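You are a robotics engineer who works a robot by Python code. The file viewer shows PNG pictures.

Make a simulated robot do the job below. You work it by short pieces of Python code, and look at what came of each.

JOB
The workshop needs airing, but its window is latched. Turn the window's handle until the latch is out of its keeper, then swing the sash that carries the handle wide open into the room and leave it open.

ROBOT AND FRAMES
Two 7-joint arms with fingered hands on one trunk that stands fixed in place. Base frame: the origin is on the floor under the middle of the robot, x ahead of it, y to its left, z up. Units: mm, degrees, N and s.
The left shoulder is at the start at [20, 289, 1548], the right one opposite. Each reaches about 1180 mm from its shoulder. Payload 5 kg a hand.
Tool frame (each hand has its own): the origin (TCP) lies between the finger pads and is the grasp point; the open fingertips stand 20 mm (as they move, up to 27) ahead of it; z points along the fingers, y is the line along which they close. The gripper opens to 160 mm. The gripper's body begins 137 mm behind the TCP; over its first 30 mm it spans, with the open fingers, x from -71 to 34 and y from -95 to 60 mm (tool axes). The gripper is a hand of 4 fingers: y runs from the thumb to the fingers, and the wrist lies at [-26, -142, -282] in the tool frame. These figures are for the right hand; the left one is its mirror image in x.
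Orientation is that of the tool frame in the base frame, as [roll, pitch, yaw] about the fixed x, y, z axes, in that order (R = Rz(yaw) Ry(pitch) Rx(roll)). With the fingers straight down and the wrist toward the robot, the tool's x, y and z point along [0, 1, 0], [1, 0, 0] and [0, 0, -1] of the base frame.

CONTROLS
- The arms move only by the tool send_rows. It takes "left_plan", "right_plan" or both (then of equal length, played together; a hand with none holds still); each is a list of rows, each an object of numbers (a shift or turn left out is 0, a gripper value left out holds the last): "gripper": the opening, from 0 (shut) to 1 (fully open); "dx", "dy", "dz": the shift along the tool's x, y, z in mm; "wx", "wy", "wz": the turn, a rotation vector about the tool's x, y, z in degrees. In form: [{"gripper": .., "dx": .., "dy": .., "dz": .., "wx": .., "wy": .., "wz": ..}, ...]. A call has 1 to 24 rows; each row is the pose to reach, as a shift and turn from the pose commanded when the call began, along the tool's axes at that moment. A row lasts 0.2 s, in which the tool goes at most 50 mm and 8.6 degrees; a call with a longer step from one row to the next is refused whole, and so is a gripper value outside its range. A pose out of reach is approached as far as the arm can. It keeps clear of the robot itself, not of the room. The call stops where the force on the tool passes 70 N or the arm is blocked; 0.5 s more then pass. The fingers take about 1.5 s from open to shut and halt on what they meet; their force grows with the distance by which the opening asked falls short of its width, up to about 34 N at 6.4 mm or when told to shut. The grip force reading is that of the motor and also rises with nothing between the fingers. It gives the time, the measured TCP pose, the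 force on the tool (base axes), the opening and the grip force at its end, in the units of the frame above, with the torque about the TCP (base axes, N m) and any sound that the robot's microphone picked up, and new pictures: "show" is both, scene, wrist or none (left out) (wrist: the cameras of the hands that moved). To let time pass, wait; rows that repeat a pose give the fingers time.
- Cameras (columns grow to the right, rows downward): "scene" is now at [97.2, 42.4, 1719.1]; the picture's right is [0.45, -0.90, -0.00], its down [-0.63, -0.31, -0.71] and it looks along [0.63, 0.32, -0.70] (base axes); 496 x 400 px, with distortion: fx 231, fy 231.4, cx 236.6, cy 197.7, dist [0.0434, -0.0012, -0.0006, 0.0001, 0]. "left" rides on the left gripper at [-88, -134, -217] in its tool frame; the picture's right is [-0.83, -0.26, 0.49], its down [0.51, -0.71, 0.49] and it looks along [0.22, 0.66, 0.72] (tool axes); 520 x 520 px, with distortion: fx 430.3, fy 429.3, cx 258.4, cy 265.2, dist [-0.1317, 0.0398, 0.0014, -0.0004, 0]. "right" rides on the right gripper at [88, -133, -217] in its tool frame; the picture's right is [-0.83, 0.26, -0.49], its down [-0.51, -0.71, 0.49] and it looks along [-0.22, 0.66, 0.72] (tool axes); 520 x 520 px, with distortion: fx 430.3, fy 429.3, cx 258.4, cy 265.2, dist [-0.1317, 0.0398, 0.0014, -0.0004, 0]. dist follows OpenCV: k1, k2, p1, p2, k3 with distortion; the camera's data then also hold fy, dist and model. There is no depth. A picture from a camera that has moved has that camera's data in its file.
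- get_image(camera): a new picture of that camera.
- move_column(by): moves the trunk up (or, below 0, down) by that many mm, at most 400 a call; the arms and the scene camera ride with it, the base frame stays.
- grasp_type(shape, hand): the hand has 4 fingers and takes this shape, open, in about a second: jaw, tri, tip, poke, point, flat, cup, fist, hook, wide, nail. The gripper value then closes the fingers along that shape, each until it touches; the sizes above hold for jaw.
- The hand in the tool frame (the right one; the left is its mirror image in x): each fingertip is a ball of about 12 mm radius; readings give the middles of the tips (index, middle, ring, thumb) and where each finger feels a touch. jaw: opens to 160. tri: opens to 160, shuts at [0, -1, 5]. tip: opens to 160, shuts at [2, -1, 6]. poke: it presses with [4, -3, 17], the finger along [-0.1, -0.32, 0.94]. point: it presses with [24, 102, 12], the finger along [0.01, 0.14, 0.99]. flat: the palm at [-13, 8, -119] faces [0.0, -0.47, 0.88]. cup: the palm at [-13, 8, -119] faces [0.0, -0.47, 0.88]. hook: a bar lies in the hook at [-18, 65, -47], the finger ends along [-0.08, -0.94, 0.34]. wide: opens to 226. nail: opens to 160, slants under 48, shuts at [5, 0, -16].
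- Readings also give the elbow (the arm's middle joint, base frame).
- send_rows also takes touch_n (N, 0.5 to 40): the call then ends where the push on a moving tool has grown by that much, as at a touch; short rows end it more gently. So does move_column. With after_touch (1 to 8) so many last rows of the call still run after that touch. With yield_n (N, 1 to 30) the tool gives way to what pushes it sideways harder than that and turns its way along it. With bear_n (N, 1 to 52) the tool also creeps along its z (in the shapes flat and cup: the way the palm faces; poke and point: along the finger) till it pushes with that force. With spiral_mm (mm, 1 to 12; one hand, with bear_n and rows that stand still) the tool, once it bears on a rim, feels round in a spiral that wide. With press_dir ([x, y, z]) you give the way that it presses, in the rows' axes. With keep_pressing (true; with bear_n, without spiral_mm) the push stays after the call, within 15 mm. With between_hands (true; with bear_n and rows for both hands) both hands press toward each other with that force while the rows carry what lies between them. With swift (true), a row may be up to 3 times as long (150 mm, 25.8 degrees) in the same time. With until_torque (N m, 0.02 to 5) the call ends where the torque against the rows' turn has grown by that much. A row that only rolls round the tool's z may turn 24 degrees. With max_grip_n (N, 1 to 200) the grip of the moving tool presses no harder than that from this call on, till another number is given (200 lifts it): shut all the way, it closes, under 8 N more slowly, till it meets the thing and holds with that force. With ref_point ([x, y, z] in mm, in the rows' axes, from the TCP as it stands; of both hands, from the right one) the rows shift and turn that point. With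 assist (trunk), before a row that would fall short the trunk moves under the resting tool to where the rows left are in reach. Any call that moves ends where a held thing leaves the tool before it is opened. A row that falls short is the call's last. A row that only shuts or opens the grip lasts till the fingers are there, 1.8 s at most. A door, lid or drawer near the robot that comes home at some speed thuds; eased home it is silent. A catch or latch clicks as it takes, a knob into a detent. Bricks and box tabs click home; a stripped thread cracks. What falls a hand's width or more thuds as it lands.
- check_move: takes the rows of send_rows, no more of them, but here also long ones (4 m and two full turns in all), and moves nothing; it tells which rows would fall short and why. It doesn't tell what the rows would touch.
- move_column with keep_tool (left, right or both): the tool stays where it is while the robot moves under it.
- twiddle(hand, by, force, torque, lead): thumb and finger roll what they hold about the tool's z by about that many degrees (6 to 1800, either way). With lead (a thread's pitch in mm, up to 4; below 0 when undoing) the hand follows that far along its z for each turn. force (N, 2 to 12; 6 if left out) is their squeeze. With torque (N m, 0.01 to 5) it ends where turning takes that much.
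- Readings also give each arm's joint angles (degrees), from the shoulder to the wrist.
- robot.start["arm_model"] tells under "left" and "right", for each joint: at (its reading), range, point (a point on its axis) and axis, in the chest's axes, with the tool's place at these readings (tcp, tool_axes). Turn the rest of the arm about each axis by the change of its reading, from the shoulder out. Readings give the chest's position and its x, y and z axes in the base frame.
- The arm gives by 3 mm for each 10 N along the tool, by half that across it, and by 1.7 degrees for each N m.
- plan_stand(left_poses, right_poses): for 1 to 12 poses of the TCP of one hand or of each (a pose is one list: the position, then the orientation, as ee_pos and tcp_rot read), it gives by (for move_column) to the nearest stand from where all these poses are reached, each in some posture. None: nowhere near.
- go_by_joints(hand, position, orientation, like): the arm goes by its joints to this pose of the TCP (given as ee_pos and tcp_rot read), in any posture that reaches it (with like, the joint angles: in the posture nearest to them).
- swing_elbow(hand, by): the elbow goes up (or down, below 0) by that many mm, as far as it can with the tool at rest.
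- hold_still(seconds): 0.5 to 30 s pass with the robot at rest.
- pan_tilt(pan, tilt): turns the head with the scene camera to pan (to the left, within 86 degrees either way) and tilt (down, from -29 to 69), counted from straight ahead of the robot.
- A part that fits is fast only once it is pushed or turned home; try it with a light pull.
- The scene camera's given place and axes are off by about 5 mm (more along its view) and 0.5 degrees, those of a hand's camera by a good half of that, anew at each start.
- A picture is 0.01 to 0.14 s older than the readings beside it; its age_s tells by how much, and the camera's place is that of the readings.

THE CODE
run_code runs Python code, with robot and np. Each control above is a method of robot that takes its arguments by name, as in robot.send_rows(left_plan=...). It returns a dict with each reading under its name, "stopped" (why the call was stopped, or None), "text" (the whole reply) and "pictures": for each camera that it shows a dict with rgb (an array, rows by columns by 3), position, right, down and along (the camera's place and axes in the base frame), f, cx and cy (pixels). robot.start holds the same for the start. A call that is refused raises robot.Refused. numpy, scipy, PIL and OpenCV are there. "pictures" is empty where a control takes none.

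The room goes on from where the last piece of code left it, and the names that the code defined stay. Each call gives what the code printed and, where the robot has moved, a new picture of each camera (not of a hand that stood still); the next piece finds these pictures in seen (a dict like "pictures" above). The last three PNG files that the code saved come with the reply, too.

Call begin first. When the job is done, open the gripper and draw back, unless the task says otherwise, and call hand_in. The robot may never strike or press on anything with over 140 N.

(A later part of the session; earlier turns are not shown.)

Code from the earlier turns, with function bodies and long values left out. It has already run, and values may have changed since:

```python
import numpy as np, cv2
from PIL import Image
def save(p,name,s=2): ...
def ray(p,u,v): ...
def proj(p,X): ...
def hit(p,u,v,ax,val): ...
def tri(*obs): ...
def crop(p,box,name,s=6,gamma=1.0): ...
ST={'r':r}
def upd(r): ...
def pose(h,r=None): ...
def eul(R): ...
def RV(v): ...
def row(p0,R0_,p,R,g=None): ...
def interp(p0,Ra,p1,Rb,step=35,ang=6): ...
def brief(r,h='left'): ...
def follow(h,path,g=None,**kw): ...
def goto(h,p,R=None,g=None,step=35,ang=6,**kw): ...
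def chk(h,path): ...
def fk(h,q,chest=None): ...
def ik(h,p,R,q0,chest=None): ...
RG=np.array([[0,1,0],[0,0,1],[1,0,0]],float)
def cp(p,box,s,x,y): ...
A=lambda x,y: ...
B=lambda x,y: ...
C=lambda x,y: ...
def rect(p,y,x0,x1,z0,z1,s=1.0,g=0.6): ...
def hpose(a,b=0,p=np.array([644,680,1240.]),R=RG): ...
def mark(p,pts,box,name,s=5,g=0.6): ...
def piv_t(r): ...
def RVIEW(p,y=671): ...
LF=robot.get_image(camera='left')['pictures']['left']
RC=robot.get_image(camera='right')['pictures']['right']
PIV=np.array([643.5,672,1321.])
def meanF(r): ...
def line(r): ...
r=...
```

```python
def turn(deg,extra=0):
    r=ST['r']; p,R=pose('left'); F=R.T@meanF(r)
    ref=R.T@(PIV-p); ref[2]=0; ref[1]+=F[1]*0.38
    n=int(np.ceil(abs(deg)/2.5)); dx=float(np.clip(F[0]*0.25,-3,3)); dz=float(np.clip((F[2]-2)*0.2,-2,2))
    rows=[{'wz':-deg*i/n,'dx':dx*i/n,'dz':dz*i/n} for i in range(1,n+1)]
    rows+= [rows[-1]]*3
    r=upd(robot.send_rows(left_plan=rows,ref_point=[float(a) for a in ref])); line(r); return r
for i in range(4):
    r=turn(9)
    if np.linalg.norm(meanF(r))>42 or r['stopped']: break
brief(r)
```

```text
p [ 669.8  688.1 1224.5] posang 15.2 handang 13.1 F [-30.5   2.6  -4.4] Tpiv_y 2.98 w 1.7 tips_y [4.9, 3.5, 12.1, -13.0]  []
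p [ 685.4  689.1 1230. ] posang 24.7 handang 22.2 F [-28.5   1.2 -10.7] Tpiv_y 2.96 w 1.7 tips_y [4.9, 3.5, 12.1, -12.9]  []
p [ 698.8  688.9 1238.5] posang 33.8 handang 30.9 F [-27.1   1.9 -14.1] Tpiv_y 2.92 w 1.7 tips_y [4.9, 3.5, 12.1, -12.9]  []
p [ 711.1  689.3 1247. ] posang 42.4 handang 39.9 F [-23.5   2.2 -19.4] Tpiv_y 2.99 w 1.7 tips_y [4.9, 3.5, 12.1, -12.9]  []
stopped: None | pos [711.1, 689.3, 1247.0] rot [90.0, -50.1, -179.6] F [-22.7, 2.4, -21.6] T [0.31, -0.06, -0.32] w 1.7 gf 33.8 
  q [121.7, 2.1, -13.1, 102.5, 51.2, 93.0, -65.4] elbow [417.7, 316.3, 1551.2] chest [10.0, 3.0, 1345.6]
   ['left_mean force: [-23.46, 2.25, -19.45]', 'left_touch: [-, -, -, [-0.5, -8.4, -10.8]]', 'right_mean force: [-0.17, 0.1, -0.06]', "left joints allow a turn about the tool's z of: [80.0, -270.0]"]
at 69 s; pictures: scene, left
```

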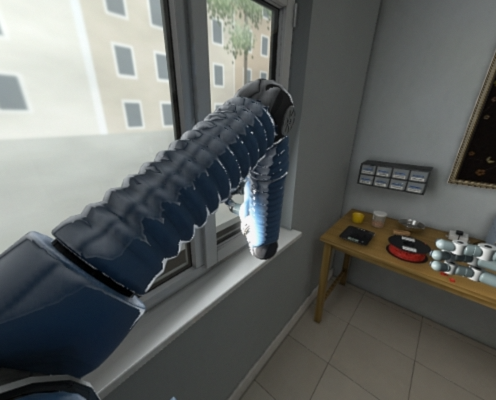

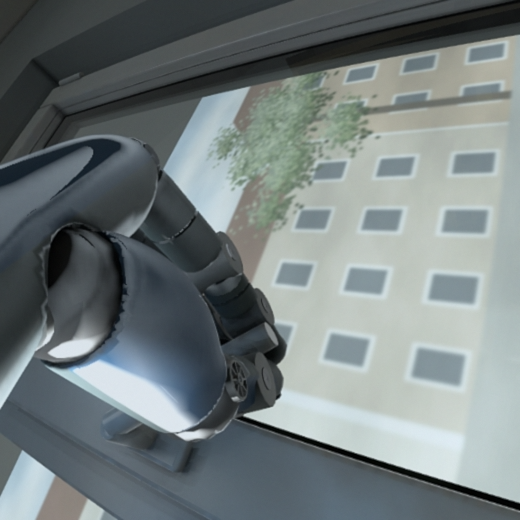

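```python
for i in range(4):
    r=turn(9.5)
    if np.linalg.norm(meanF(r))>40 or r['stopped']: break
brief(r)
q0=np.array(r['left_joint angles'])
print(fk('left',q0)[0]-pose('left')[0])
for cz in [1345,1250,1150,1050]:
    q=q0.copy(); print('chest',cz)
    for b in [0,10,15,20,25]:
        p,R=hpose(90,b,p=np.array([643.5,688,1222.]))
        q,e=ik('left',p+fk('left',q0)[0]-pose('left')[0],R,q,chest=[10,0,cz]); print('  ',b,p,q,round(e,1),fk('left',q,[10,0,cz])[2][3])
```

```text
p [ 721.4  689.  1261. ] posang 52.4 handang 49.3 F [-19.1   2.2 -23.7] Tpiv_y 2.90 w 1.7 tips_y [4.9, 3.5, 12.1, -12.9]  []
p [ 729.3  688.3 1272.9] posang 60.7 handang 58.6 F [-16.2   3.  -25.5] Tpiv_y 2.91 w 1.8 tips_y [4.9, 3.5, 12.1, -12.9]  []
p [ 737.5  687.2 1286.8] posang 70.0 handang 68.1 F [-11.7   0.1 -27.8] Tpiv_y 2.98 w 1.8 tips_y [4.9, 3.5, 12.1, -12.9]  []
p [ 741.5  687.8 1308.9] posang 83.0 handang 78.1 F [ -5.8   1.  -29.8] Tpiv_y 2.90 w 1.8 tips_y [4.5, 3.5, 12.1, -12.9]  []
stopped: None | pos [741.5, 687.8, 1308.9] rot [89.6, -11.9, -179.6] F [-4.3, -0.5, -31.1] T [0.5, -0.09, -0.03] w 1.8 gf 34.2 
  q [114.6, -2.0, -17.4, 84.2, 69.3, 101.4, -41.6] elbow [438.7, 282.5, 1500.5] chest [15.0, 3.5, 1343.8]
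   ['left_mean force: [-5.79, 1.03, -29.83]', 'left_touch: [-, -, -, [-0.8, -9.5, -12.2]]', 'right_mean force: [-0.05, 0.23, 0.04]', "left joints allow a turn about the tool's z of: [110.0, -80.0]"]
[-9.1 -4.9  6.5]
chest 1345
   0 [ 742.5  688.  1321. ] [112.8  -0.3 -16.1  77.3  72.5 104.7 -35.7] 0.0 [ 445.3  292.1 1487.2]
   10 [ 754.   610.7 1321. ] [107.9  -4.3 -13.2  64.   79.1 112.4 -50.7] 0.0 [ 455.4  258.6 1449.3]
   15 [ 764.7  573.1 1321. ] [102.7  -8.7 -19.3  53.4  86.5 113.  -59.9] 0.0 [ 460.1  228.6 1409.6]
   20 [ 778.7  536.6 1321. ] [ 94.  -11.9 -33.2  37.1  97.4 113.  -73.2] 0.0 [ 462.1  211.2 1345.8]
   25 [ 795.8  501.4 1321. ] [  78.1   -8.2 -108.1    9.7  161.6  113.   -96.9] 11.3 [ 459.2  253.2 1262.6]
chest 1250
   0 [ 742.5  688.  1321. ] [121.8  -1.6 -17.6  80.8  70.5 101.2 -40.4] 0.0 [ 418.   282.2 1457.1]
   10 [ 754.   610.7 1321. ] [116.6  -5.7 -14.7  68.   77.7 109.1 -55.2] 0.0 [ 434.   248.8 1418.9]
   15 [ 764.7  573.1 1321. ] [112.2  -7.2 -14.7  57.9  79.5 112.9 -64.3] 0.0 [ 444.6  237.  1386.3]
   20 [ 778.7  536.6 1321. ] [104.6 -10.9 -24.3  43.5  87.5 113.  -75.6] 0.0 [ 455.5  214.1 1330. ]
   25 [ 795.8  501.4 1321. ] [ 87.9  -7.7 -62.4   9.4 115.2 113.  -99.6] 2.5 [ 465.9  255.2 1217. ]
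chest 1150
   0 [ 742.5  688.  1321. ] [129.9  -2.9 -19.3  81.3  68.5  96.5 -46.9] 0.0 [ 384.6  273.2 1411.6]
   10 [ 754.   610.7 1321. ] [124.2  -6.9 -16.5  68.6  76.  104.8 -61.7] 0.0 [ 407.5  240.7 1372.1]
   15 [ 764.7  573.1 1321. ] [119.5  -8.2 -16.5  58.6  77.9 108.8 -70.7] 0.0 [ 423.1  230.1 1339.4]
   20 [ 778.7  536.6 1321. ] [112.8  -8.8 -17.8  44.4  78.  112.2 -82. ] 0.0 [ 441.8  226.6 1291. ]
   25 [ 795.8  501.4 1321. ] [  96.6   -5.5  -24.6    9.3   75.6  112.2 -105. ] 1.2 [ 466.9  255.9 1168.9]
chest 1050
   0 [ 742.5  688.  1321. ] [136.5  -3.7 -20.8  78.6  66.8  91.  -54.6] 0.0 [ 351.9  267.7 1351.9]
   10 [ 754.   610.7 1321. ] [130.   -7.5 -18.3  65.5  74.2  99.8 -69.6] 0.0 [ 382.5  237.2 1310.5]
   15 [ 764.7  573.1 1321. ] [124.9  -8.6 -18.5  55.1  76.  103.9 -78.7] 0.0 [ 403.4  228.7 1276.4]
   20 [ 778.7  536.6 1321. ] [117.3  -8.6 -19.9  39.6  76.  107.3 -90.5] 0.0 [ 429.7  229.2 1224.2]
   25 [ 795.8  501.4 1321. ] [ 103.1   -5.4  -22.7    9.2   72.1  107.1 -110.2] 7.8 [ 462.   255.7 1119.4]
at 75 s; pictures: scene, left
```

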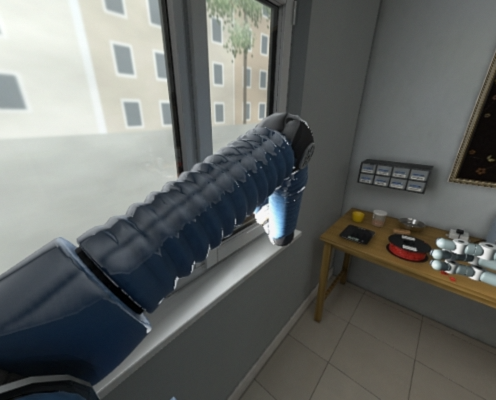

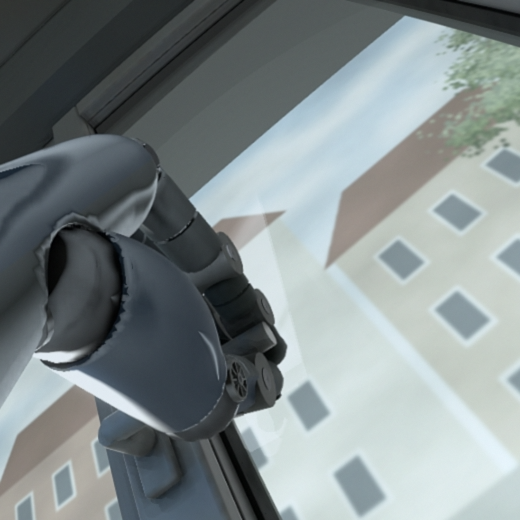

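```python
for i in range(4):
    r=turn(3)
    p,_=pose('left'); a=np.degrees(np.arctan2(p[0]-PIV[0],PIV[2]-p[2]))
    if np.linalg.norm(meanF(r))>34 or r['stopped'] or a>91: break
brief(r)
LG=robot.get_image(camera='left')['pictures']['left']
RD=robot.get_image(camera='right')['pictures']['right']
Image.fromarray(np.hstack([rect(LG,672,600,790,1240,1400,3),rect(RD,672,600,790,1240,1400,3)])).save('a.png')
```

```text
p [ 740.7  685.5 1313.3] posang 85.5 handang 81.0 F [ -3.7   0.7 -30.5] Tpiv_y 2.87 w 1.8 tips_y [4.5, 3.5, 12.1, -12.9]  []
p [ 742.4  686.2 1321.9] posang 90.5 handang 84.2 F [ -2.4  -0.2 -30.7] Tpiv_y 2.93 w 1.8 tips_y [4.5, 3.5, 12.1, -12.9]  []
p [ 742.9  685.  1328.5] posang 94.3 handang 87.4 F [ -1.9  -0.7 -44.6] Tpiv_y 4.37 w 2.4 tips_y [-1.2, 3.2, 12.1, -20.0]  []
stopped: None | pos [742.9, 685.0, 1328.5] rot [89.1, -2.6, -179.7] F [-2.5, -1.0, -46.0] T [0.7, -0.05, -0.02] w 2.4 gf 33.7 
  q [114.2, -3.3, -19.4, 80.4, 74.5, 102.5, -36.2] elbow [441.2, 274.5, 1493.0] chest [16.5, 4.5, 1337.8]
   ['left_mean force: [-1.9, -0.68, -44.6]', 'left_touch: [-, -, -, [0.9, -16.8, -15.3]]', 'right_mean force: [0.02, 0.21, 0.11]', "left joints allow a turn about the tool's z of: [110.0, -70.0]"]
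at 79 s; pictures: scene, left, a.png
```

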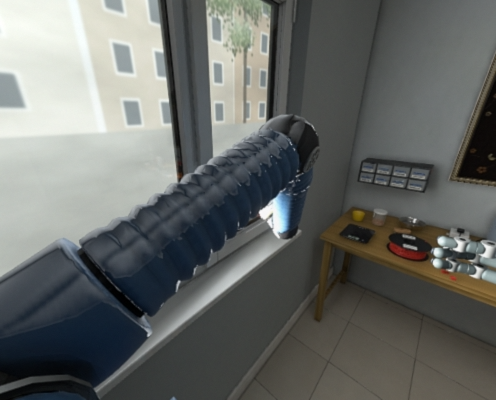

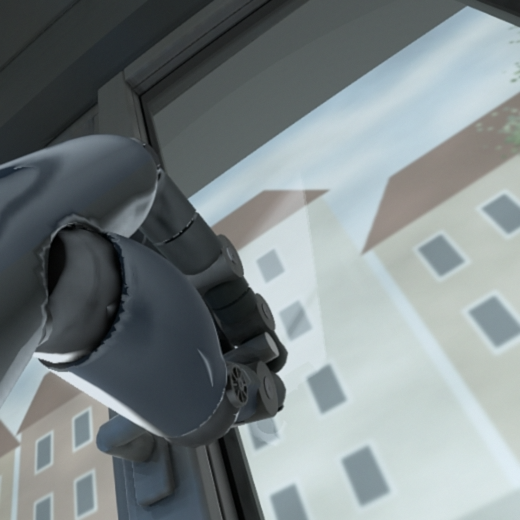

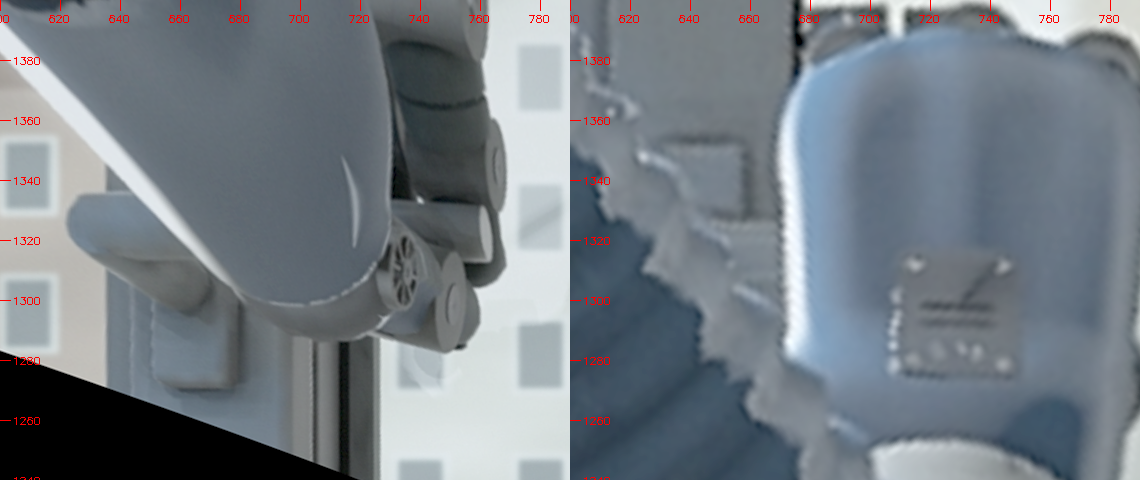

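```python
r=upd(robot.send_rows(left_plan=[{'dy':-5,'wz':-0.7},{'dy':-10,'wz':-1.4},{'dy':-15,'wz':-2}]+[{'dy':-15,'wz':-2}]*3)); line(r)
for i in range(4):
    p,R=pose('left'); F=R.T@meanF(r)
    if abs(F[1])<4: break
    r=upd(robot.send_rows(left_plan=[{'dy':float(np.clip(F[1]*0.35,-6,6))}]*4)); line(r)
brief(r)
for i in range(4):
    r=upd(robot.send_rows(left_plan=[{'dz':-2.5},{'dz':-5}]+[{'dz':-5}]*3)); line(r)
    if np.linalg.norm(meanF(r))>25 or r['stopped']: break
brief(r)
```

```text
p [ 743.6  685.9 1322.2] posang 90.7 handang 89.5 F [ -0.2   1.3 -19.1] Tpiv_y 1.84 w 0.8 tips_y [2.1, 3.2, 12.1, -13.9]  []
p [ 741.2  683.4 1320.2] posang 89.5 handang 89.5 F [ 1.   1.5 -4.5] Tpiv_y 0.33 w 0.0 tips_y [4.5, 3.2, 12.1, -12.6]  []
p [ 742.5  682.3 1318.4] posang 88.5 handang 89.6 F [0.  0.2 1.8] Tpiv_y -0.30 w 0.0 tips_y [5.0, 4.0, 12.1, -9.4]  []
stopped: None | pos [742.5, 682.3, 1318.4] rot [89.8, -0.4, -180.0] F [-0.3, 0.8, 2.5] T [0.01, -0.13, -0.05] w 0.0 gf 33.7 
  q [111.9, -3.7, -20.3, 77.9, 77.0, 101.8, -34.6] elbow [447.1, 272.2, 1479.9] chest [11.6, -0.2, 1341.1]
   ['left_mean force: [0.04, 0.2, 1.75]', 'left_touch: [[-13.2, 9.5, -19.0], -, -, -]', 'right_mean force: [-0.09, -0.38, 0.15]', "left joints allow a turn about the tool's z of: [110.0, -70.0]"]
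p [ 742.7  676.6 1317.1] posang 87.7 handang 89.5 F [1.7 0.2 2.8] Tpiv_y -0.43 w 0.0 tips_y [5.9, 4.0, 12.1, -9.4]  []
p [ 743.7  671.6 1316.3] posang 87.3 handang 89.8 F [3.8 1.2 2.6] Tpiv_y -0.43 w 0.0 tips_y [5.9, 4.0, 12.1, -9.4]  []
p [ 744.4  668.2 1317.5] posang 88.0 handang 89.8 F [5.9 1.  2.4] Tpiv_y -0.37 w 0.0 tips_y [5.4, 3.3, 12.1, -10.2]  []
p [ 743.4  662.3 1316.7] posang 87.5 handang 89.7 F [5.9 1.4 2.7] Tpiv_y -0.37 w 0.0 tips_y [5.4, 4.5, 12.1, -10.2]  []
stopped: None | pos [743.4, 662.3, 1316.7] rot [89.9, -0.3, 180.0] F [4.9, 1.7, 2.9] T [-0.01, -0.08, 0.08] w 0.0 gf 33.8 
  q [112.3, -5.0, -19.2, 78.5, 78.0, 103.0, -35.1] elbow [445.2, 263.1, 1480.1] chest [12.4, 1.0, 1341.0]
   ['left_mean force: [5.86, 1.38, 2.69]', 'left_touch: [[-12.6, 9.1, -19.5], -, -, -]', 'right_mean force: [0.08, 0.25, 0.07]', "left joints allow a turn about the tool's z of: [120.0, -70.0]"]
at 86 s; pictures: scene, left
```

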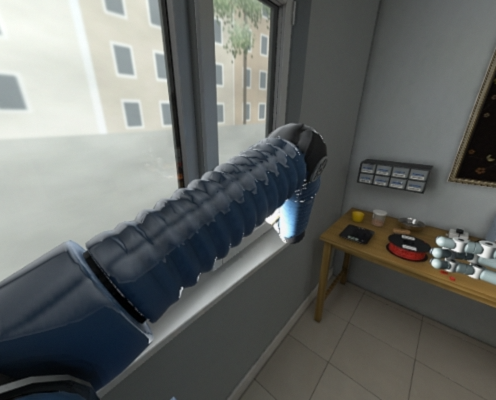

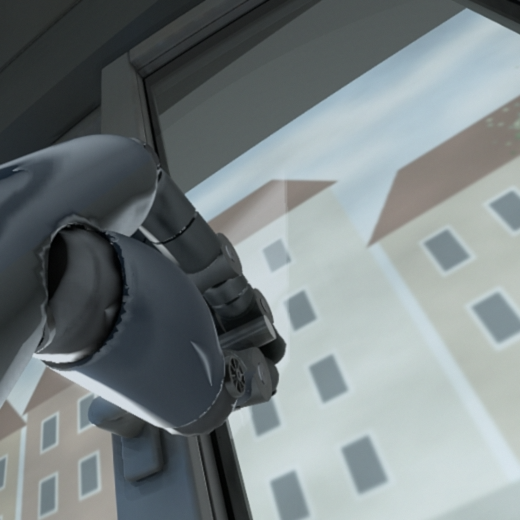

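```python
HG=np.array([1200,720,0.])
def sash_ang(p,p_closed=np.array([742.5,686,1320])):
    a=lambda q:np.degrees(np.arctan2(-(q[1]-HG[1]),-(q[0]-HG[0])))
    return a(p)-a(p_closed)
def pull(db,frac=0.6,lift=0):
    r=ST['r']; p,R=pose('left'); F=meanF(r)
    rad=(p-HG); rad[2]=0; rad/=np.linalg.norm(rad)
    corr=rad*np.clip(F@rad*0.3,-3,3)+np.array([0,0,np.clip(F[2]*0.3,-2,2)])
    n=int(np.ceil(db/0.8)); path=[]
    for i in range(1,n+1):
        s=i/n; path.append((HG+RV([0,0,db*s])@(p-HG)+corr*s,RV([0,0,db*s*frac])@R))
    rows=[row(p,R,a,b) for a,b in path]; rows+=[rows[-1]]*3
    r=upd(robot.send_rows(left_plan=rows)); p,R=pose('left')
    print(f"sash {sash_ang(p):.1f} p {p} rot {r['left_tcp_rot']} F {meanF(r)} T {r['left_wrist_torque']} q {r['left_joint angles']} touch {r.get('left_touch')} {r['stopped'] or ''}")
    return r
for i in range(4):
    r=pull(4)
    if np.linalg.norm(meanF(r))>18 or r['stopped']: break
```

```text
sash 6.8 p [ 750.2  632.  1317.2] rot [90.0, -0.2, -177.2] F [ 0.2 -0.   0.4] T [0.0, -0.06, 0.05] q [111.4, -6.7, -17.7, 75.0, 80.4, 105.4, -39.5] touch [[-11.9, 8.2, -18.6], None, None, None] 
sash 11.1 p [ 757.2  598.3 1316.7] rot [89.9, -0.1, -175.0] F [3.2 0.6 6.5] T [-0.12, -0.12, 0.05] q [109.7, -8.3, -16.6, 70.4, 82.2, 108.2, -44.3] touch [[-12.0, 9.5, -18.6], None, None, None] 
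sash 15.1 p [ 767.3  567.8 1317.8] rot [89.7, -0.2, -172.7] F [0.9 0.  3. ] T [-0.03, -0.08, -0.01] q [107.5, -9.7, -16.0, 64.7, 83.3, 110.8, -49.9] touch [[-11.7, 9.2, -19.0], None, None, None] 
sash 19.1 p [ 778.9  538.6 1318.1] rot [90.0, -0.1, -170.1] F [-0.4 -0.5  1.5] T [-0.01, -0.09, -0.04] q [104.9, -10.6, -15.7, 57.7, 83.9, 112.9, -56.1] touch [[-12.2, 9.1, -19.4], None, None, None]
at 93 s; pictures: scene, left
```

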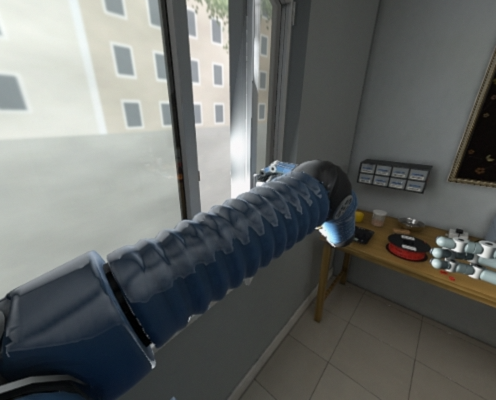

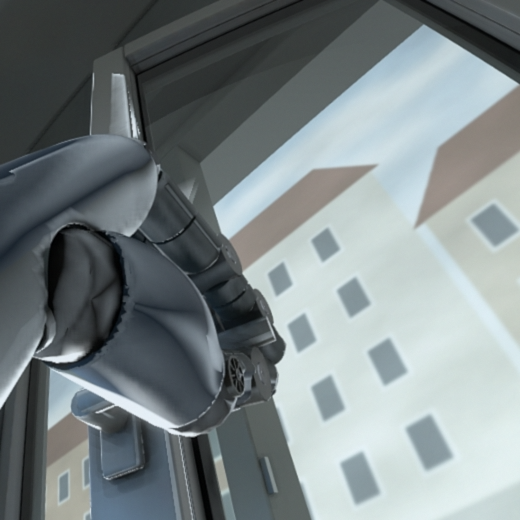

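```python
for i in range(3):
    r=pull(3,0.35)
    if np.linalg.norm(meanF(r))>12 or r['stopped'] or r['left_joint angles'][3]<30: break
brief(r)
RE=robot.get_image(camera='right')['pictures']['right']; save(RE,'a.png')
```

```text
sash 22.1 p [ 790.2  516.6 1317.2] rot [89.7, -0.2, -169.0] F [1.8 1.  3.1] T [-0.03, -0.05, 0.01] q [102.5, -11.4, -16.0, 52.0, 83.5, 114.4, -60.8] touch [[-11.8, 9.5, -20.0], None, None, None] 
sash 25.0 p [ 801.6  497.1 1318.6] rot [89.8, -0.6, -167.9] F [-0.3 -0.1 -0.4] T [0.09, -0.02, -0.05] q [99.7, -11.8, -16.5, 45.1, 82.9, 115.3, -66.3] touch [[-14.0, 8.0, -20.0], None, None, [0.1, -8.7, -27.3]] 
sash 27.9 p [ 811.5  475.8 1318.9] rot [89.9, -0.2, -166.7] F [ 2.5  1.7 -0.5] T [0.03, -0.01, 0.06] q [95.9, -12.0, -17.5, 36.5, 81.7, 116.5, -72.6] touch [[-13.6, 7.9, -20.0], None, None, [-0.7, -9.4, -27.8]] 
stopped: None | pos [811.5, 475.8, 1318.9] rot [89.9, -0.2, -166.7] F [1.1, 1.4, -2.3] T [0.03, -0.01, 0.06] w 0.0 gf 34.0 
  q [95.9, -12.0, -17.5, 36.5, 81.7, 116.5, -72.6] elbow [460.1, 205.1, 1353.7] chest [12.0, -1.5, 1340.2]
   ['left_mean force: [2.49, 1.72, -0.53]', 'left_touch: [[-13.6, 7.9, -20.0], -, -, [-0.7, -9.4, -27.8]]', 'right_mean force: [-0.28, 0.22, 0.03]', "left joints allow a turn about the tool's z of: [110.0, 0.0]"]
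at 98 s; pictures: scene, left, a.png
```

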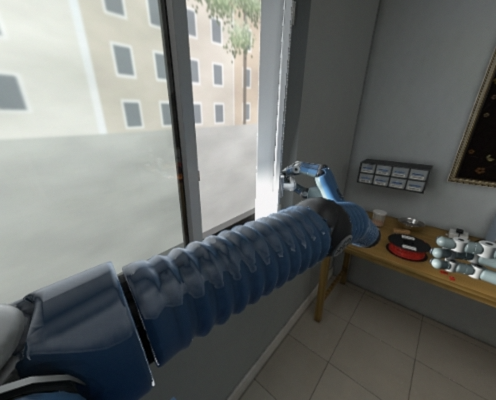

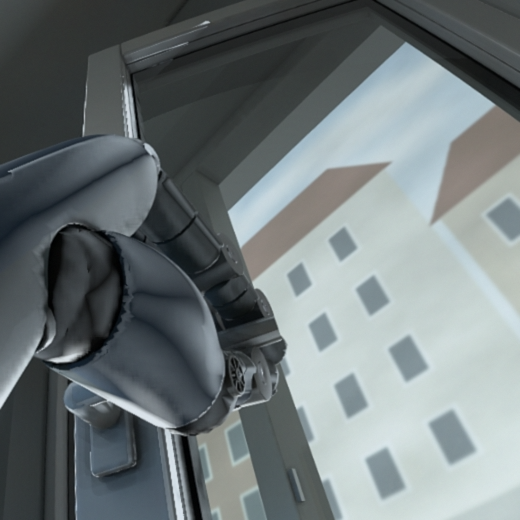

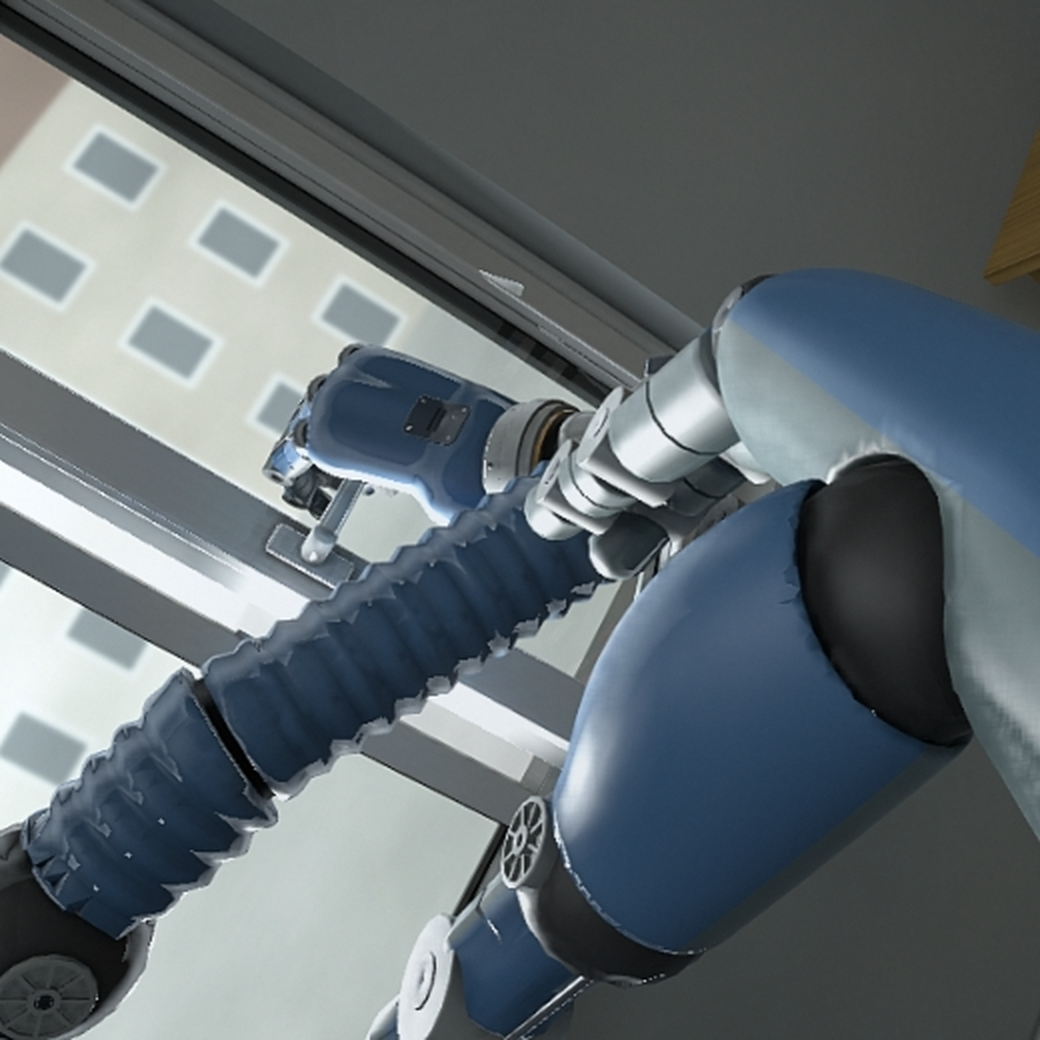

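```python
p0,Ra=pose('left')
R90=RV([0,-90,0])@RG
path1=interp(p0,Ra,np.array([815,420,1319.]),RV([0,0,4])@R90,10,2)
path2=interp(*path1[-1],np.array([790,330,1319.]),RV([0,0,-15])@R90,20,4)
chk('left',path1+path2)
r=upd(robot.send_rows(left_plan=[{'gripper':0.15},{'gripper':0.3},{'gripper':0.5},{}])); brief(r)
```

```text
every row is in reach
left fingertips at the last pose, as now bent (base frame): [[801.0, 334.0, 1323.0], [774.0, 339.0, 1322.0], [744.0, 343.0, 1329.0], [789.0, 335.0, 1308.0]]
stopped: None | pos [812.0, 475.4, 1318.4] rot [89.8, -0.4, -166.8] F [-0.3, 1.1, -0.6] T [-0.09, 0.0, 0.03] w 79.8 gf 0.2 
  q [95.7, -11.9, -17.5, 36.2, 81.6, 116.4, -72.7] elbow [460.7, 205.8, 1350.8] chest [11.6, -1.9, 1340.2]
   ['left_mean force: [0.23, -0.04, -0.09]', 'right_mean force: [-0.05, -0.01, -0.16]', "left joints allow a turn about the tool's z of: [110.0, 0.0]"]
at 101 s; pictures: scene, left
```

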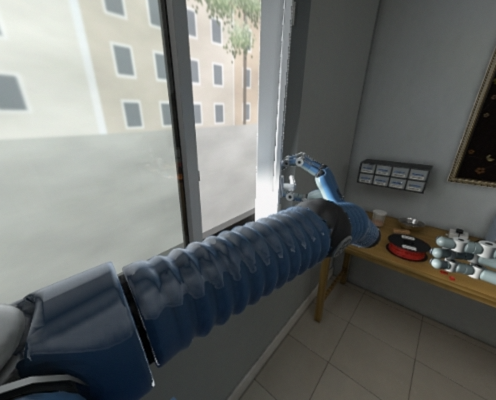

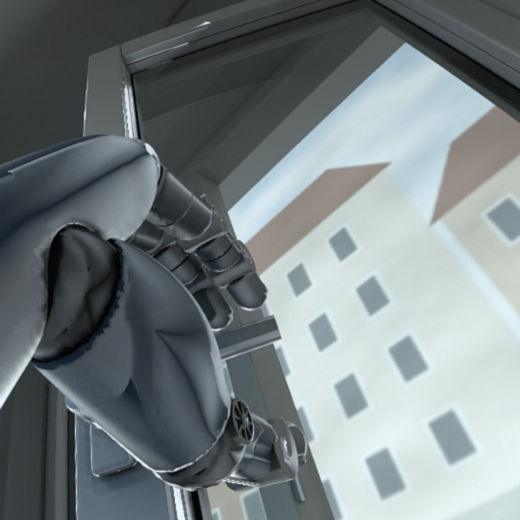

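```python
r=goto('right',[680,-250,1300],RV([0,0,20])@RG,step=30)
r=follow('left',path1+path2)
```

```text
stopped: None | pos [680.3, -248.5, 1303.1] rot [-131.8, -89.7, 61.8] F [-0.2, -0.4, 0.5] T [-0.01, 0.02, -0.01] w 159.7 gf 0.0 
  q [50.7, 57.7, 140.0, 87.3, 149.4, 55.8, -164.0] elbow [237.7, -657.8, 1201.2] chest [11.1, -2.6, 1343.3]
   ["right joints allow a turn about the tool's z of: [110.0, 0.0]"]
stopped: None | pos [792.1, 330.7, 1319.2] rot [90.1, -0.1, 164.9] F [0.7, 0.6, -0.3] T [0.04, 0.0, 0.01] w 79.8 gf 0.0 
  q [115.7, -23.4, -1.0, 77.2, 77.8, 113.7, -41.2] elbow [403.9, 113.0, 1489.8] chest [12.6, -5.2, 1340.8]
   ["left joints allow a turn about the tool's z of: [120.0, 0.0]"]
at 107 s; pictures: scene, right, left
```

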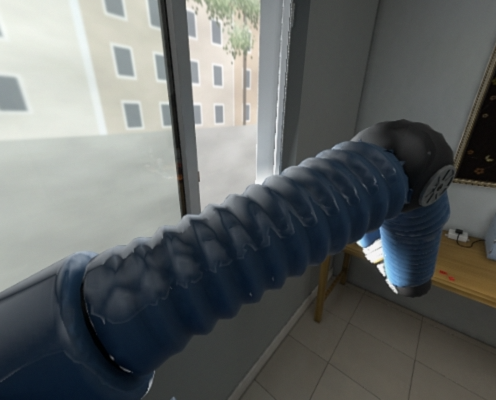

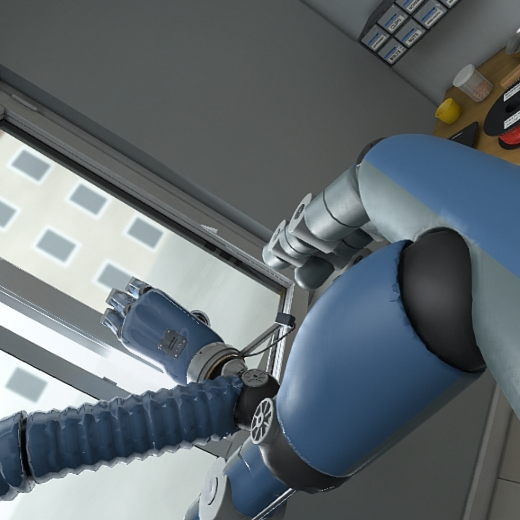

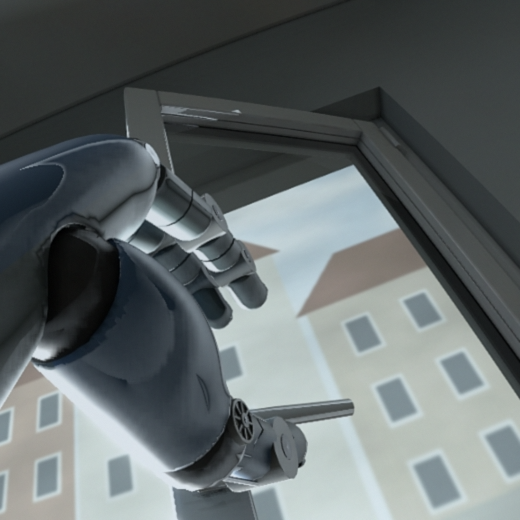

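```python
def RH(h):  # handshake orientation, tool z at heading h
    return RV([0,0,h])@np.array([[0,0,1],[0,1,0],[-1,0,0]],float)
def sash_pt(th,u,n,z):
    t=np.radians(th); return np.array([HG[0]-u*np.cos(t)+n*np.sin(t),HG[1]-u*np.sin(t)-n*np.cos(t),z])
p0,Ra=pose('left')
w1=(np.array([820,200,1280.]),RV([0,0,-80])@R90)
w2=(np.array([760,200,1150.]),RH(-33))
w3=(np.array([570,300,1120.]),RH(-33))
w4=(np.array([560,520,1120.]),RH(-33))
pa=interp(p0,Ra,*w1); pb=interp(*w1,*w2); pc=interp(*w2,*w3); pd=interp(*w3,*w4)
push=[(sash_pt(t,555,-75,1150),RH(-33)) for t in range(25,91,13)]
q=np.array(ST['r']['left_joint angles']); off=fk('left',q)[0]-p0
for p,R in (pa+pb+pc+pd)[::2]+push:
    q,e=ik('left',p+off,R,q); pts=fk('left',q)[2]; print(p,q,round(e,1),'elbow',pts[3],'wrist',pts[5])
chk('left',(pa+pb+pc+pd)[2::3]+push)
```

```text
[ 794.6  318.8 1315.6] [118.8 -21.    3.9  83.4  71.9 113.  -37.1] 9.4 elbow [ 404.4  116.  1511.9] wrist [ 657.4   62.9 1188.1]
[ 799.7  295.1 1308.5] [120.5 -21.    6.   91.   65.5 113.  -27.9] 0.4 elbow [ 398.7  114.7 1523.2] wrist [ 615.2   67.  1173.2]
[ 804.8  271.3 1301.4] [122.3 -21.    6.2  98.2  58.3 111.6 -18.9] 0.0 elbow [ 392.9  114.5 1534.8] wrist [ 578.5   83.6 1165.7]
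[ 809.9  247.5 1294.3] [123.1 -21.    4.9 103.8  50.2 110.8 -10.1] 0.0 elbow [ 390.4  115.4 1540.3] wrist [ 551.   108.  1158.4]
[ 814.9  223.8 1287.1] [123.  -20.8   2.2 107.6  41.  110.8  -1.7] 0.0 elbow [ 391.8  118.  1539.8] wrist [ 534.   138.1 1151.2]
[ 820.  200. 1280.] [121.9 -20.5  -1.6 109.3  31.2 111.6   6.3] 0.0 elbow [ 396.8  122.4 1533.7] wrist [ 528.5  171.6 1143.9]
[ 812.9  200.  1264.7] [122.5 -16.9   2.5 111.3  30.1 110.9  13.7] 0.0 elbow [ 401.7  146.6 1542.2] wrist [ 514.6  166.5 1144.1]
[ 805.9  200.  1249.4] [122.8 -13.1   6.1 113.4  28.4 109.8  21.2] 0.0 elbow [ 406.7  173.1 1548.5] wrist [ 501.1  164.7 1145.2]
[ 798.8  200.  1234.1] [122.8  -9.2   9.1 115.5  25.9 108.4  28.5] 0.0 elbow [ 411.5  201.4 1552.1] wrist [ 488.2  166.4 1146.5]
[ 791.8  200.  1218.8] [122.5  -5.1  11.6 117.5  22.8 106.6  35.9] 0.0 elbow [ 415.9  231.3 1552.9] wrist [ 476.1  171.6 1147.4]
[ 784.7  200.  1203.5] [122.   -1.   13.5 119.4  19.  104.5  43.2] 0.0 elbow [ 419.6  262.2 1550.7] wrist [ 465.1  179.9 1147.2]
[ 777.6  200.  1188.2] [121.2   3.1  14.8 121.1  14.5 102.   50.6] 0.0 elbow [ 422.5  293.7 1545.3] wrist [ 455.4  191.2 1145.3]
[ 770.6  200.  1172.9] [120.1   7.3  15.7 122.4   9.2  99.2  58.1] 0.0 elbow [ 424.3  325.5 1536.8] wrist [ 446.9  204.8 1141.2]
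[ 763.5  200.  1157.6] [118.7  11.4  16.3 123.2   3.2  96.1  65.7] 0.0 elbow [ 424.9  357.2 1525.1] wrist [ 439.8  220.3 1134.4]
[ 732.9  214.3 1145.7] [117.7  14.5  14.7 127.1  -1.8  98.1  70.4] 0.0 elbow [ 423.6  381.8 1515.7] wrist [ 409.6  242.9 1125.6]
[ 678.6  242.9 1137.1] [116.6  16.5  10.5 133.7  -6.1 105.4  71.9] 0.0 elbow [ 423.1  399.1 1505.3] wrist [ 355.4  271.4 1117. ]
[ 624.3  271.4 1128.6] [114.1  19.4   6.  139.3 -12.  113.   72. ] 0.0 elbow [ 422.9  423.4 1484.7] wrist [ 301.1  300.  1108.4]
[ 570.  300. 1120.] [107.3  39.5   9.6 142.  -33.3 113.   53.3] 9.1 elbow [ 365.7  558.8 1415.6] wrist [ 252.   331.3 1088.5]
[ 567.1  362.9 1120. ] [115.9  43.2  -3.  141.9 -37.9 107.7  59. ] 0.0 elbow [ 329.8  586.2 1455.3] wrist [ 243.9  391.4 1099.9]
[ 564.3  425.7 1120. ] [122.2  44.6 -14.7 138.5 -42.8 103.8  66.6] 0.0 elbow [ 304.7  598.8 1482.9] wrist [ 241.1  454.3 1099.9]
[ 561.4  488.6 1120. ] [126.6  45.  -24.3 133.7 -46.8 101.   74.7] 0.0 elbow [ 287.5  604.7 1501.8] wrist [ 238.2  517.1 1099.9]
[ 665.3  553.4 1150. ] [132.3  41.5 -23.7 120.3 -42.2  85.7  85.8] 0.0 elbow [ 285.2  584.9 1540.3] wrist [ 342.1  582.  1129.9]
[ 716.5  437.4 1150. ] [126.4  34.   -8.3 123.8 -28.2  87.4  77.9] 0.0 elbow [ 339.2  532.4 1535.2] wrist [ 393.3  466.  1129.9]
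[ 792.4  335.9 1150. ] [121.1  24.9   5.4 118.1 -14.4  84.5  73.9] 0.0 elbow [ 389.2  463.5 1524.1] wrist [ 469.2  364.5 1129.9]
[ 889.3  254.  1150. ] [116.   16.4  14.3 104.1  -4.3  76.1  71.3] 0.0 elbow [ 425.   396.4 1502.4] wrist [ 566.1  282.6 1129.9]
[1002.1  196.1 1150. ] [109.2   9.1  18.9  82.5   1.9  63.   68.7] 0.0 elbow [ 452.1  338.1 1457.5] wrist [ 678.9  224.7 1129.9]
[1125.  165. 1150.] [96.7  1.9 20.5 48.5  6.2 43.2 65.1] 0.0 elbow [ 470.4  282.3 1362.1] wrist [ 801.8  193.6 1129.9]
every row is in reach
left fingertips at the last pose, as now bent (base frame): [[1157.0, 204.0, 1160.0], [1157.0, 204.0, 1131.0], [1152.0, 208.0, 1102.0], [1098.0, 115.0, 1150.0]]
at 107 s; pictures: scene
```

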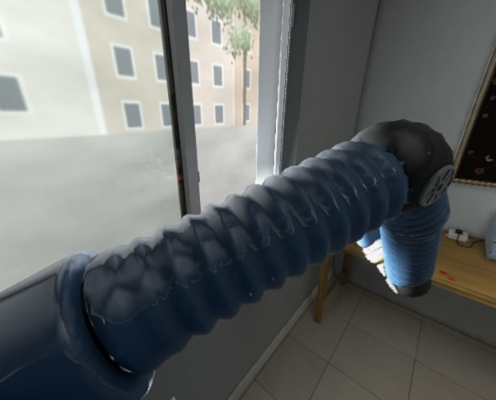

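```python
w1=(np.array([810,230,1280.]),RV([0,0,-70])@R90)
w2=(np.array([720,240,1150.]),RH(-15))
r=follow('left',interp(*pose('left'),*w1,step=25,ang=4),g=0.3)
r=follow('left',interp(*pose('left'),*w2,step=25,ang=5),g=0.05)
```

```text
stopped: None | pos [808.5, 228.9, 1280.9] rot [90.0, 0.1, 109.9] F [-0.3, 0.3, 0.7] T [-0.02, 0.0, -0.03] w 46.2 gf 0.0 
  q [121.7, -18.6, 2.3, 108.6, 37.5, 113.5, -0.6] elbow [397.1, 142.0, 1536.6] chest [10.5, -5.0, 1341.0]
   ["left joints allow a turn about the tool's z of: [150.0, -290.0]"]
stopped: None | pos [720.8, 242.6, 1148.1] rot [-85.0, 89.8, -99.8] F [-0.5, 0.1, -0.6] T [0.03, 0.02, -0.01] w 7.6 gf 0.1 
  q [118.2, 1.6, 17.6, 126.2, 28.9, 104.0, 79.4] elbow [430.0, 292.1, 1522.7] chest [10.7, -2.2, 1341.6]
   ["left joints allow a turn about the tool's z of: [40.0, -360.0]"]
at 115 s; pictures: scene, left
```

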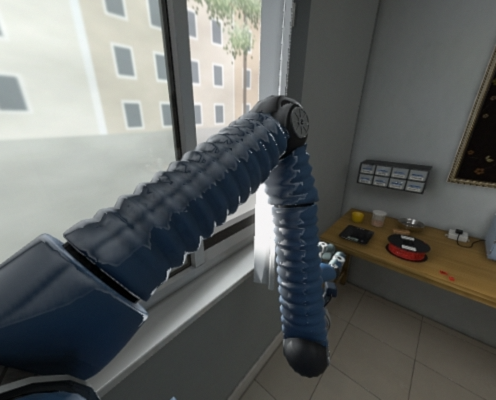

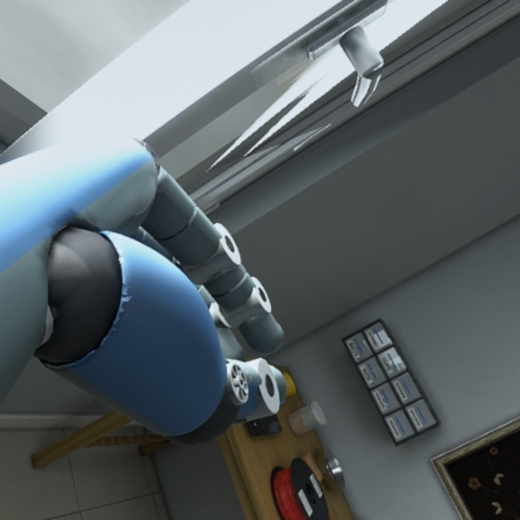

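```python
LH=seen['left']; SH=seen['scene']; RH_=robot.get_image(camera='right')['pictures']['right']
def wire(p,th,name,s=2,g=0.7,T=60,W=590):
    a=(255*(p['rgb']/255.)**g).astype(np.uint8); im=cv2.resize(a,None,fx=s,fy=s,interpolation=cv2.INTER_CUBIC)
    def seg(a,b,c):
        X=np.linspace(a,b,30); ok=((X-p['position'])@p['along'])/np.linalg.norm(X-p['position'],axis=1)>0.45
        for u,v in proj(p,X)[ok]: cv2.circle(im,(int((u+.5)*s),int((v+.5)*s)),1,c,-1)
    for n,c in [(0,(255,0,0)),(-T,(0,200,0))]:
        seg(sash_pt(th,W,n,920),sash_pt(th,W,n,1990),c); seg(sash_pt(th,W,n,920),sash_pt(th,0,n,920),c); seg(sash_pt(th,W,n,1990),sash_pt(th,0,n,1990),c)
    Image.fromarray(im).save(name)
wire(LH,28,'a.png'); wire(SH,28,'b.png'); wire(RH_,28,'c.png')
```

```text
at 115 s; pictures: a.png, b.png, c.png
```

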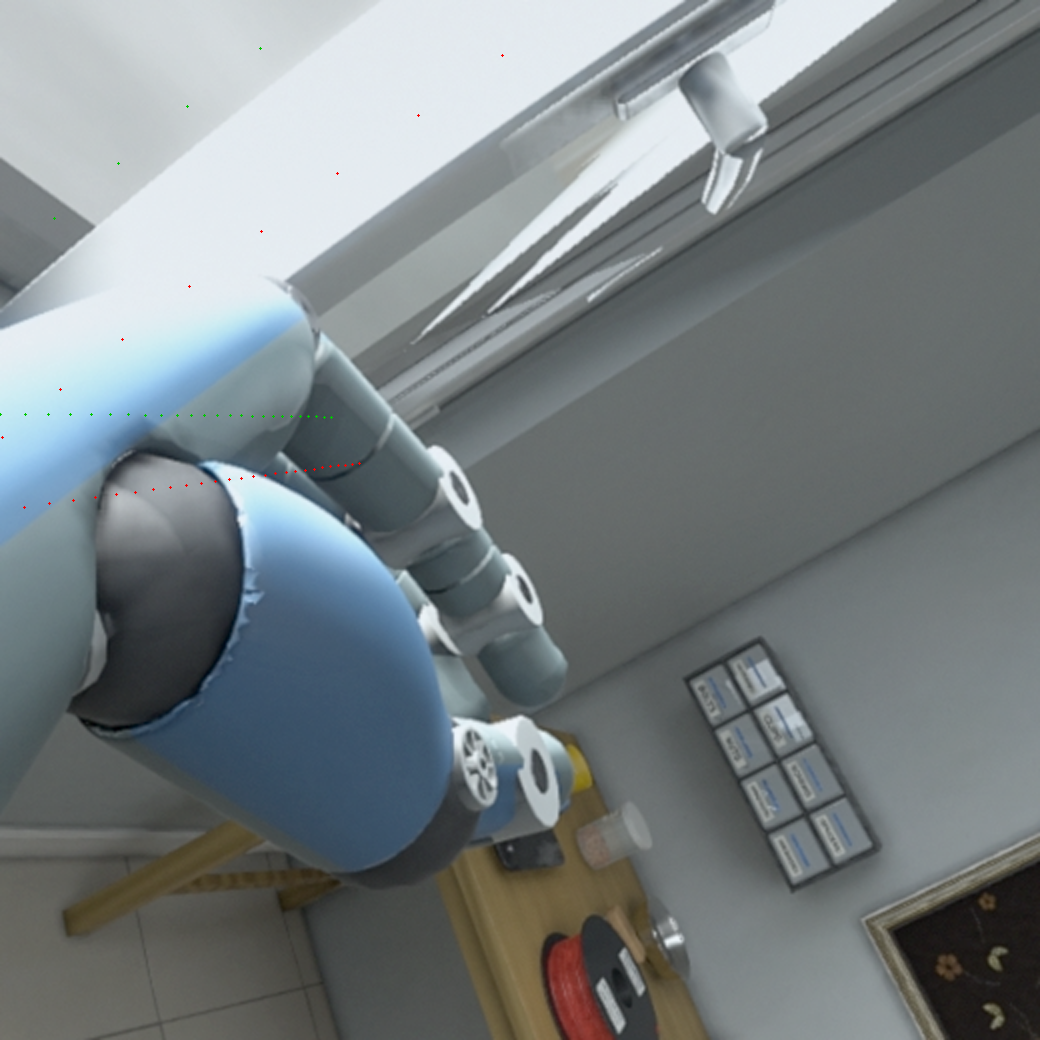

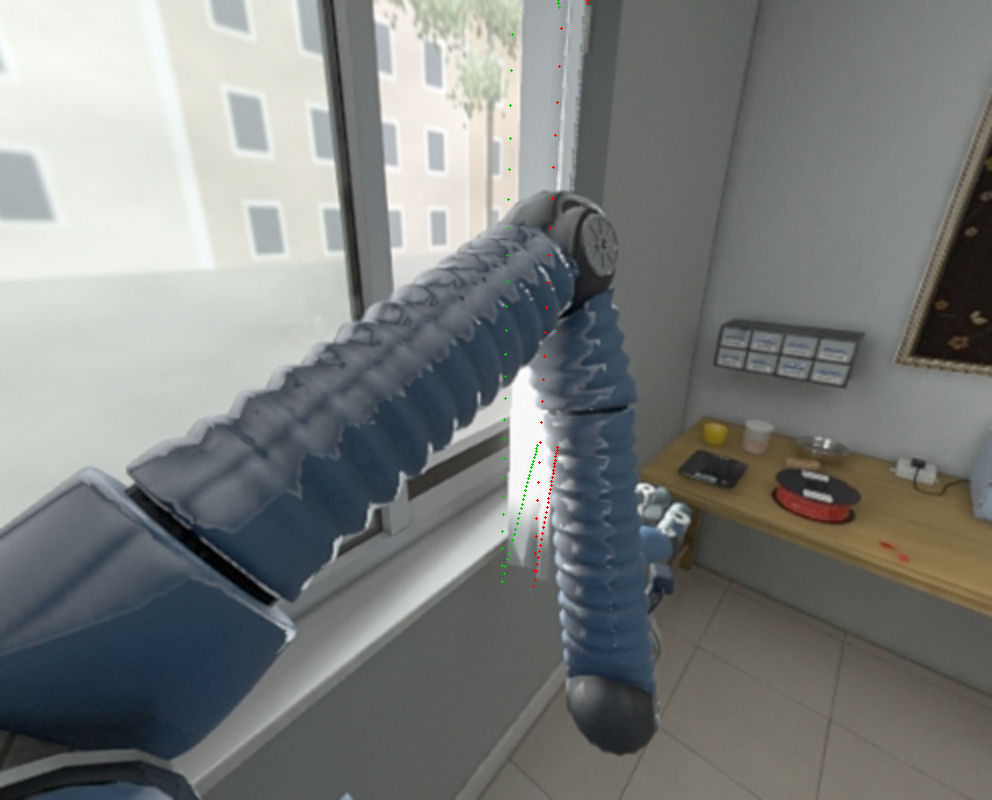

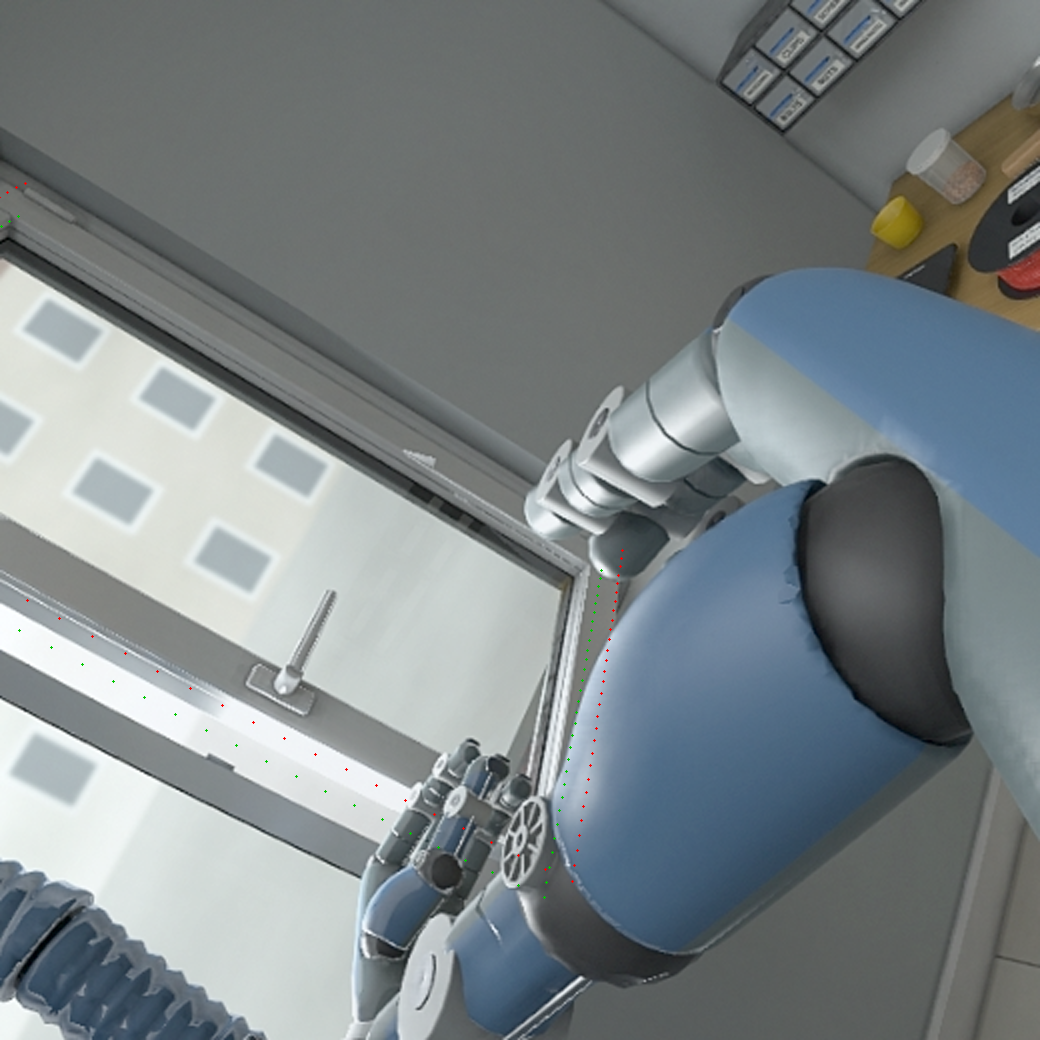

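```python
r=goto('left',[600,300,1130],RH(-5),step=20,ang=3)
r=goto('left',[590,420,1130],RH(-5),step=20,ang=3)
```

```text
stopped: None | pos [599.4, 299.4, 1130.1] rot [88.8, 89.9, 83.5] F [-0.1, 0.2, 0.2] T [0.02, -0.01, 0.02] w 7.6 gf 0.0 
  q [114.9, -9.2, 13.2, 137.3, 49.4, 111.4, 101.5] elbow [433.0, 210.7, 1502.4] chest [9.1, -3.2, 1342.1]
   ["left joints allow a turn about the tool's z of: [20.0, -30.0]"]
stopped: None | pos [589.8, 420.0, 1132.0] rot [68.9, 89.8, 63.9] F [0.1, -0.2, 0.8] T [0.0, -0.01, 0.07] w 7.6 gf 0.2 
  q [113.4, -5.3, -5.2, 140.4, 36.8, 108.6, 111.7] elbow [442.5, 250.2, 1487.3] chest [10.1, -2.2, 1340.9]
   ["left joints allow a turn about the tool's z of: [40.0, -20.0]"]
at 119 s; pictures: scene, left
```

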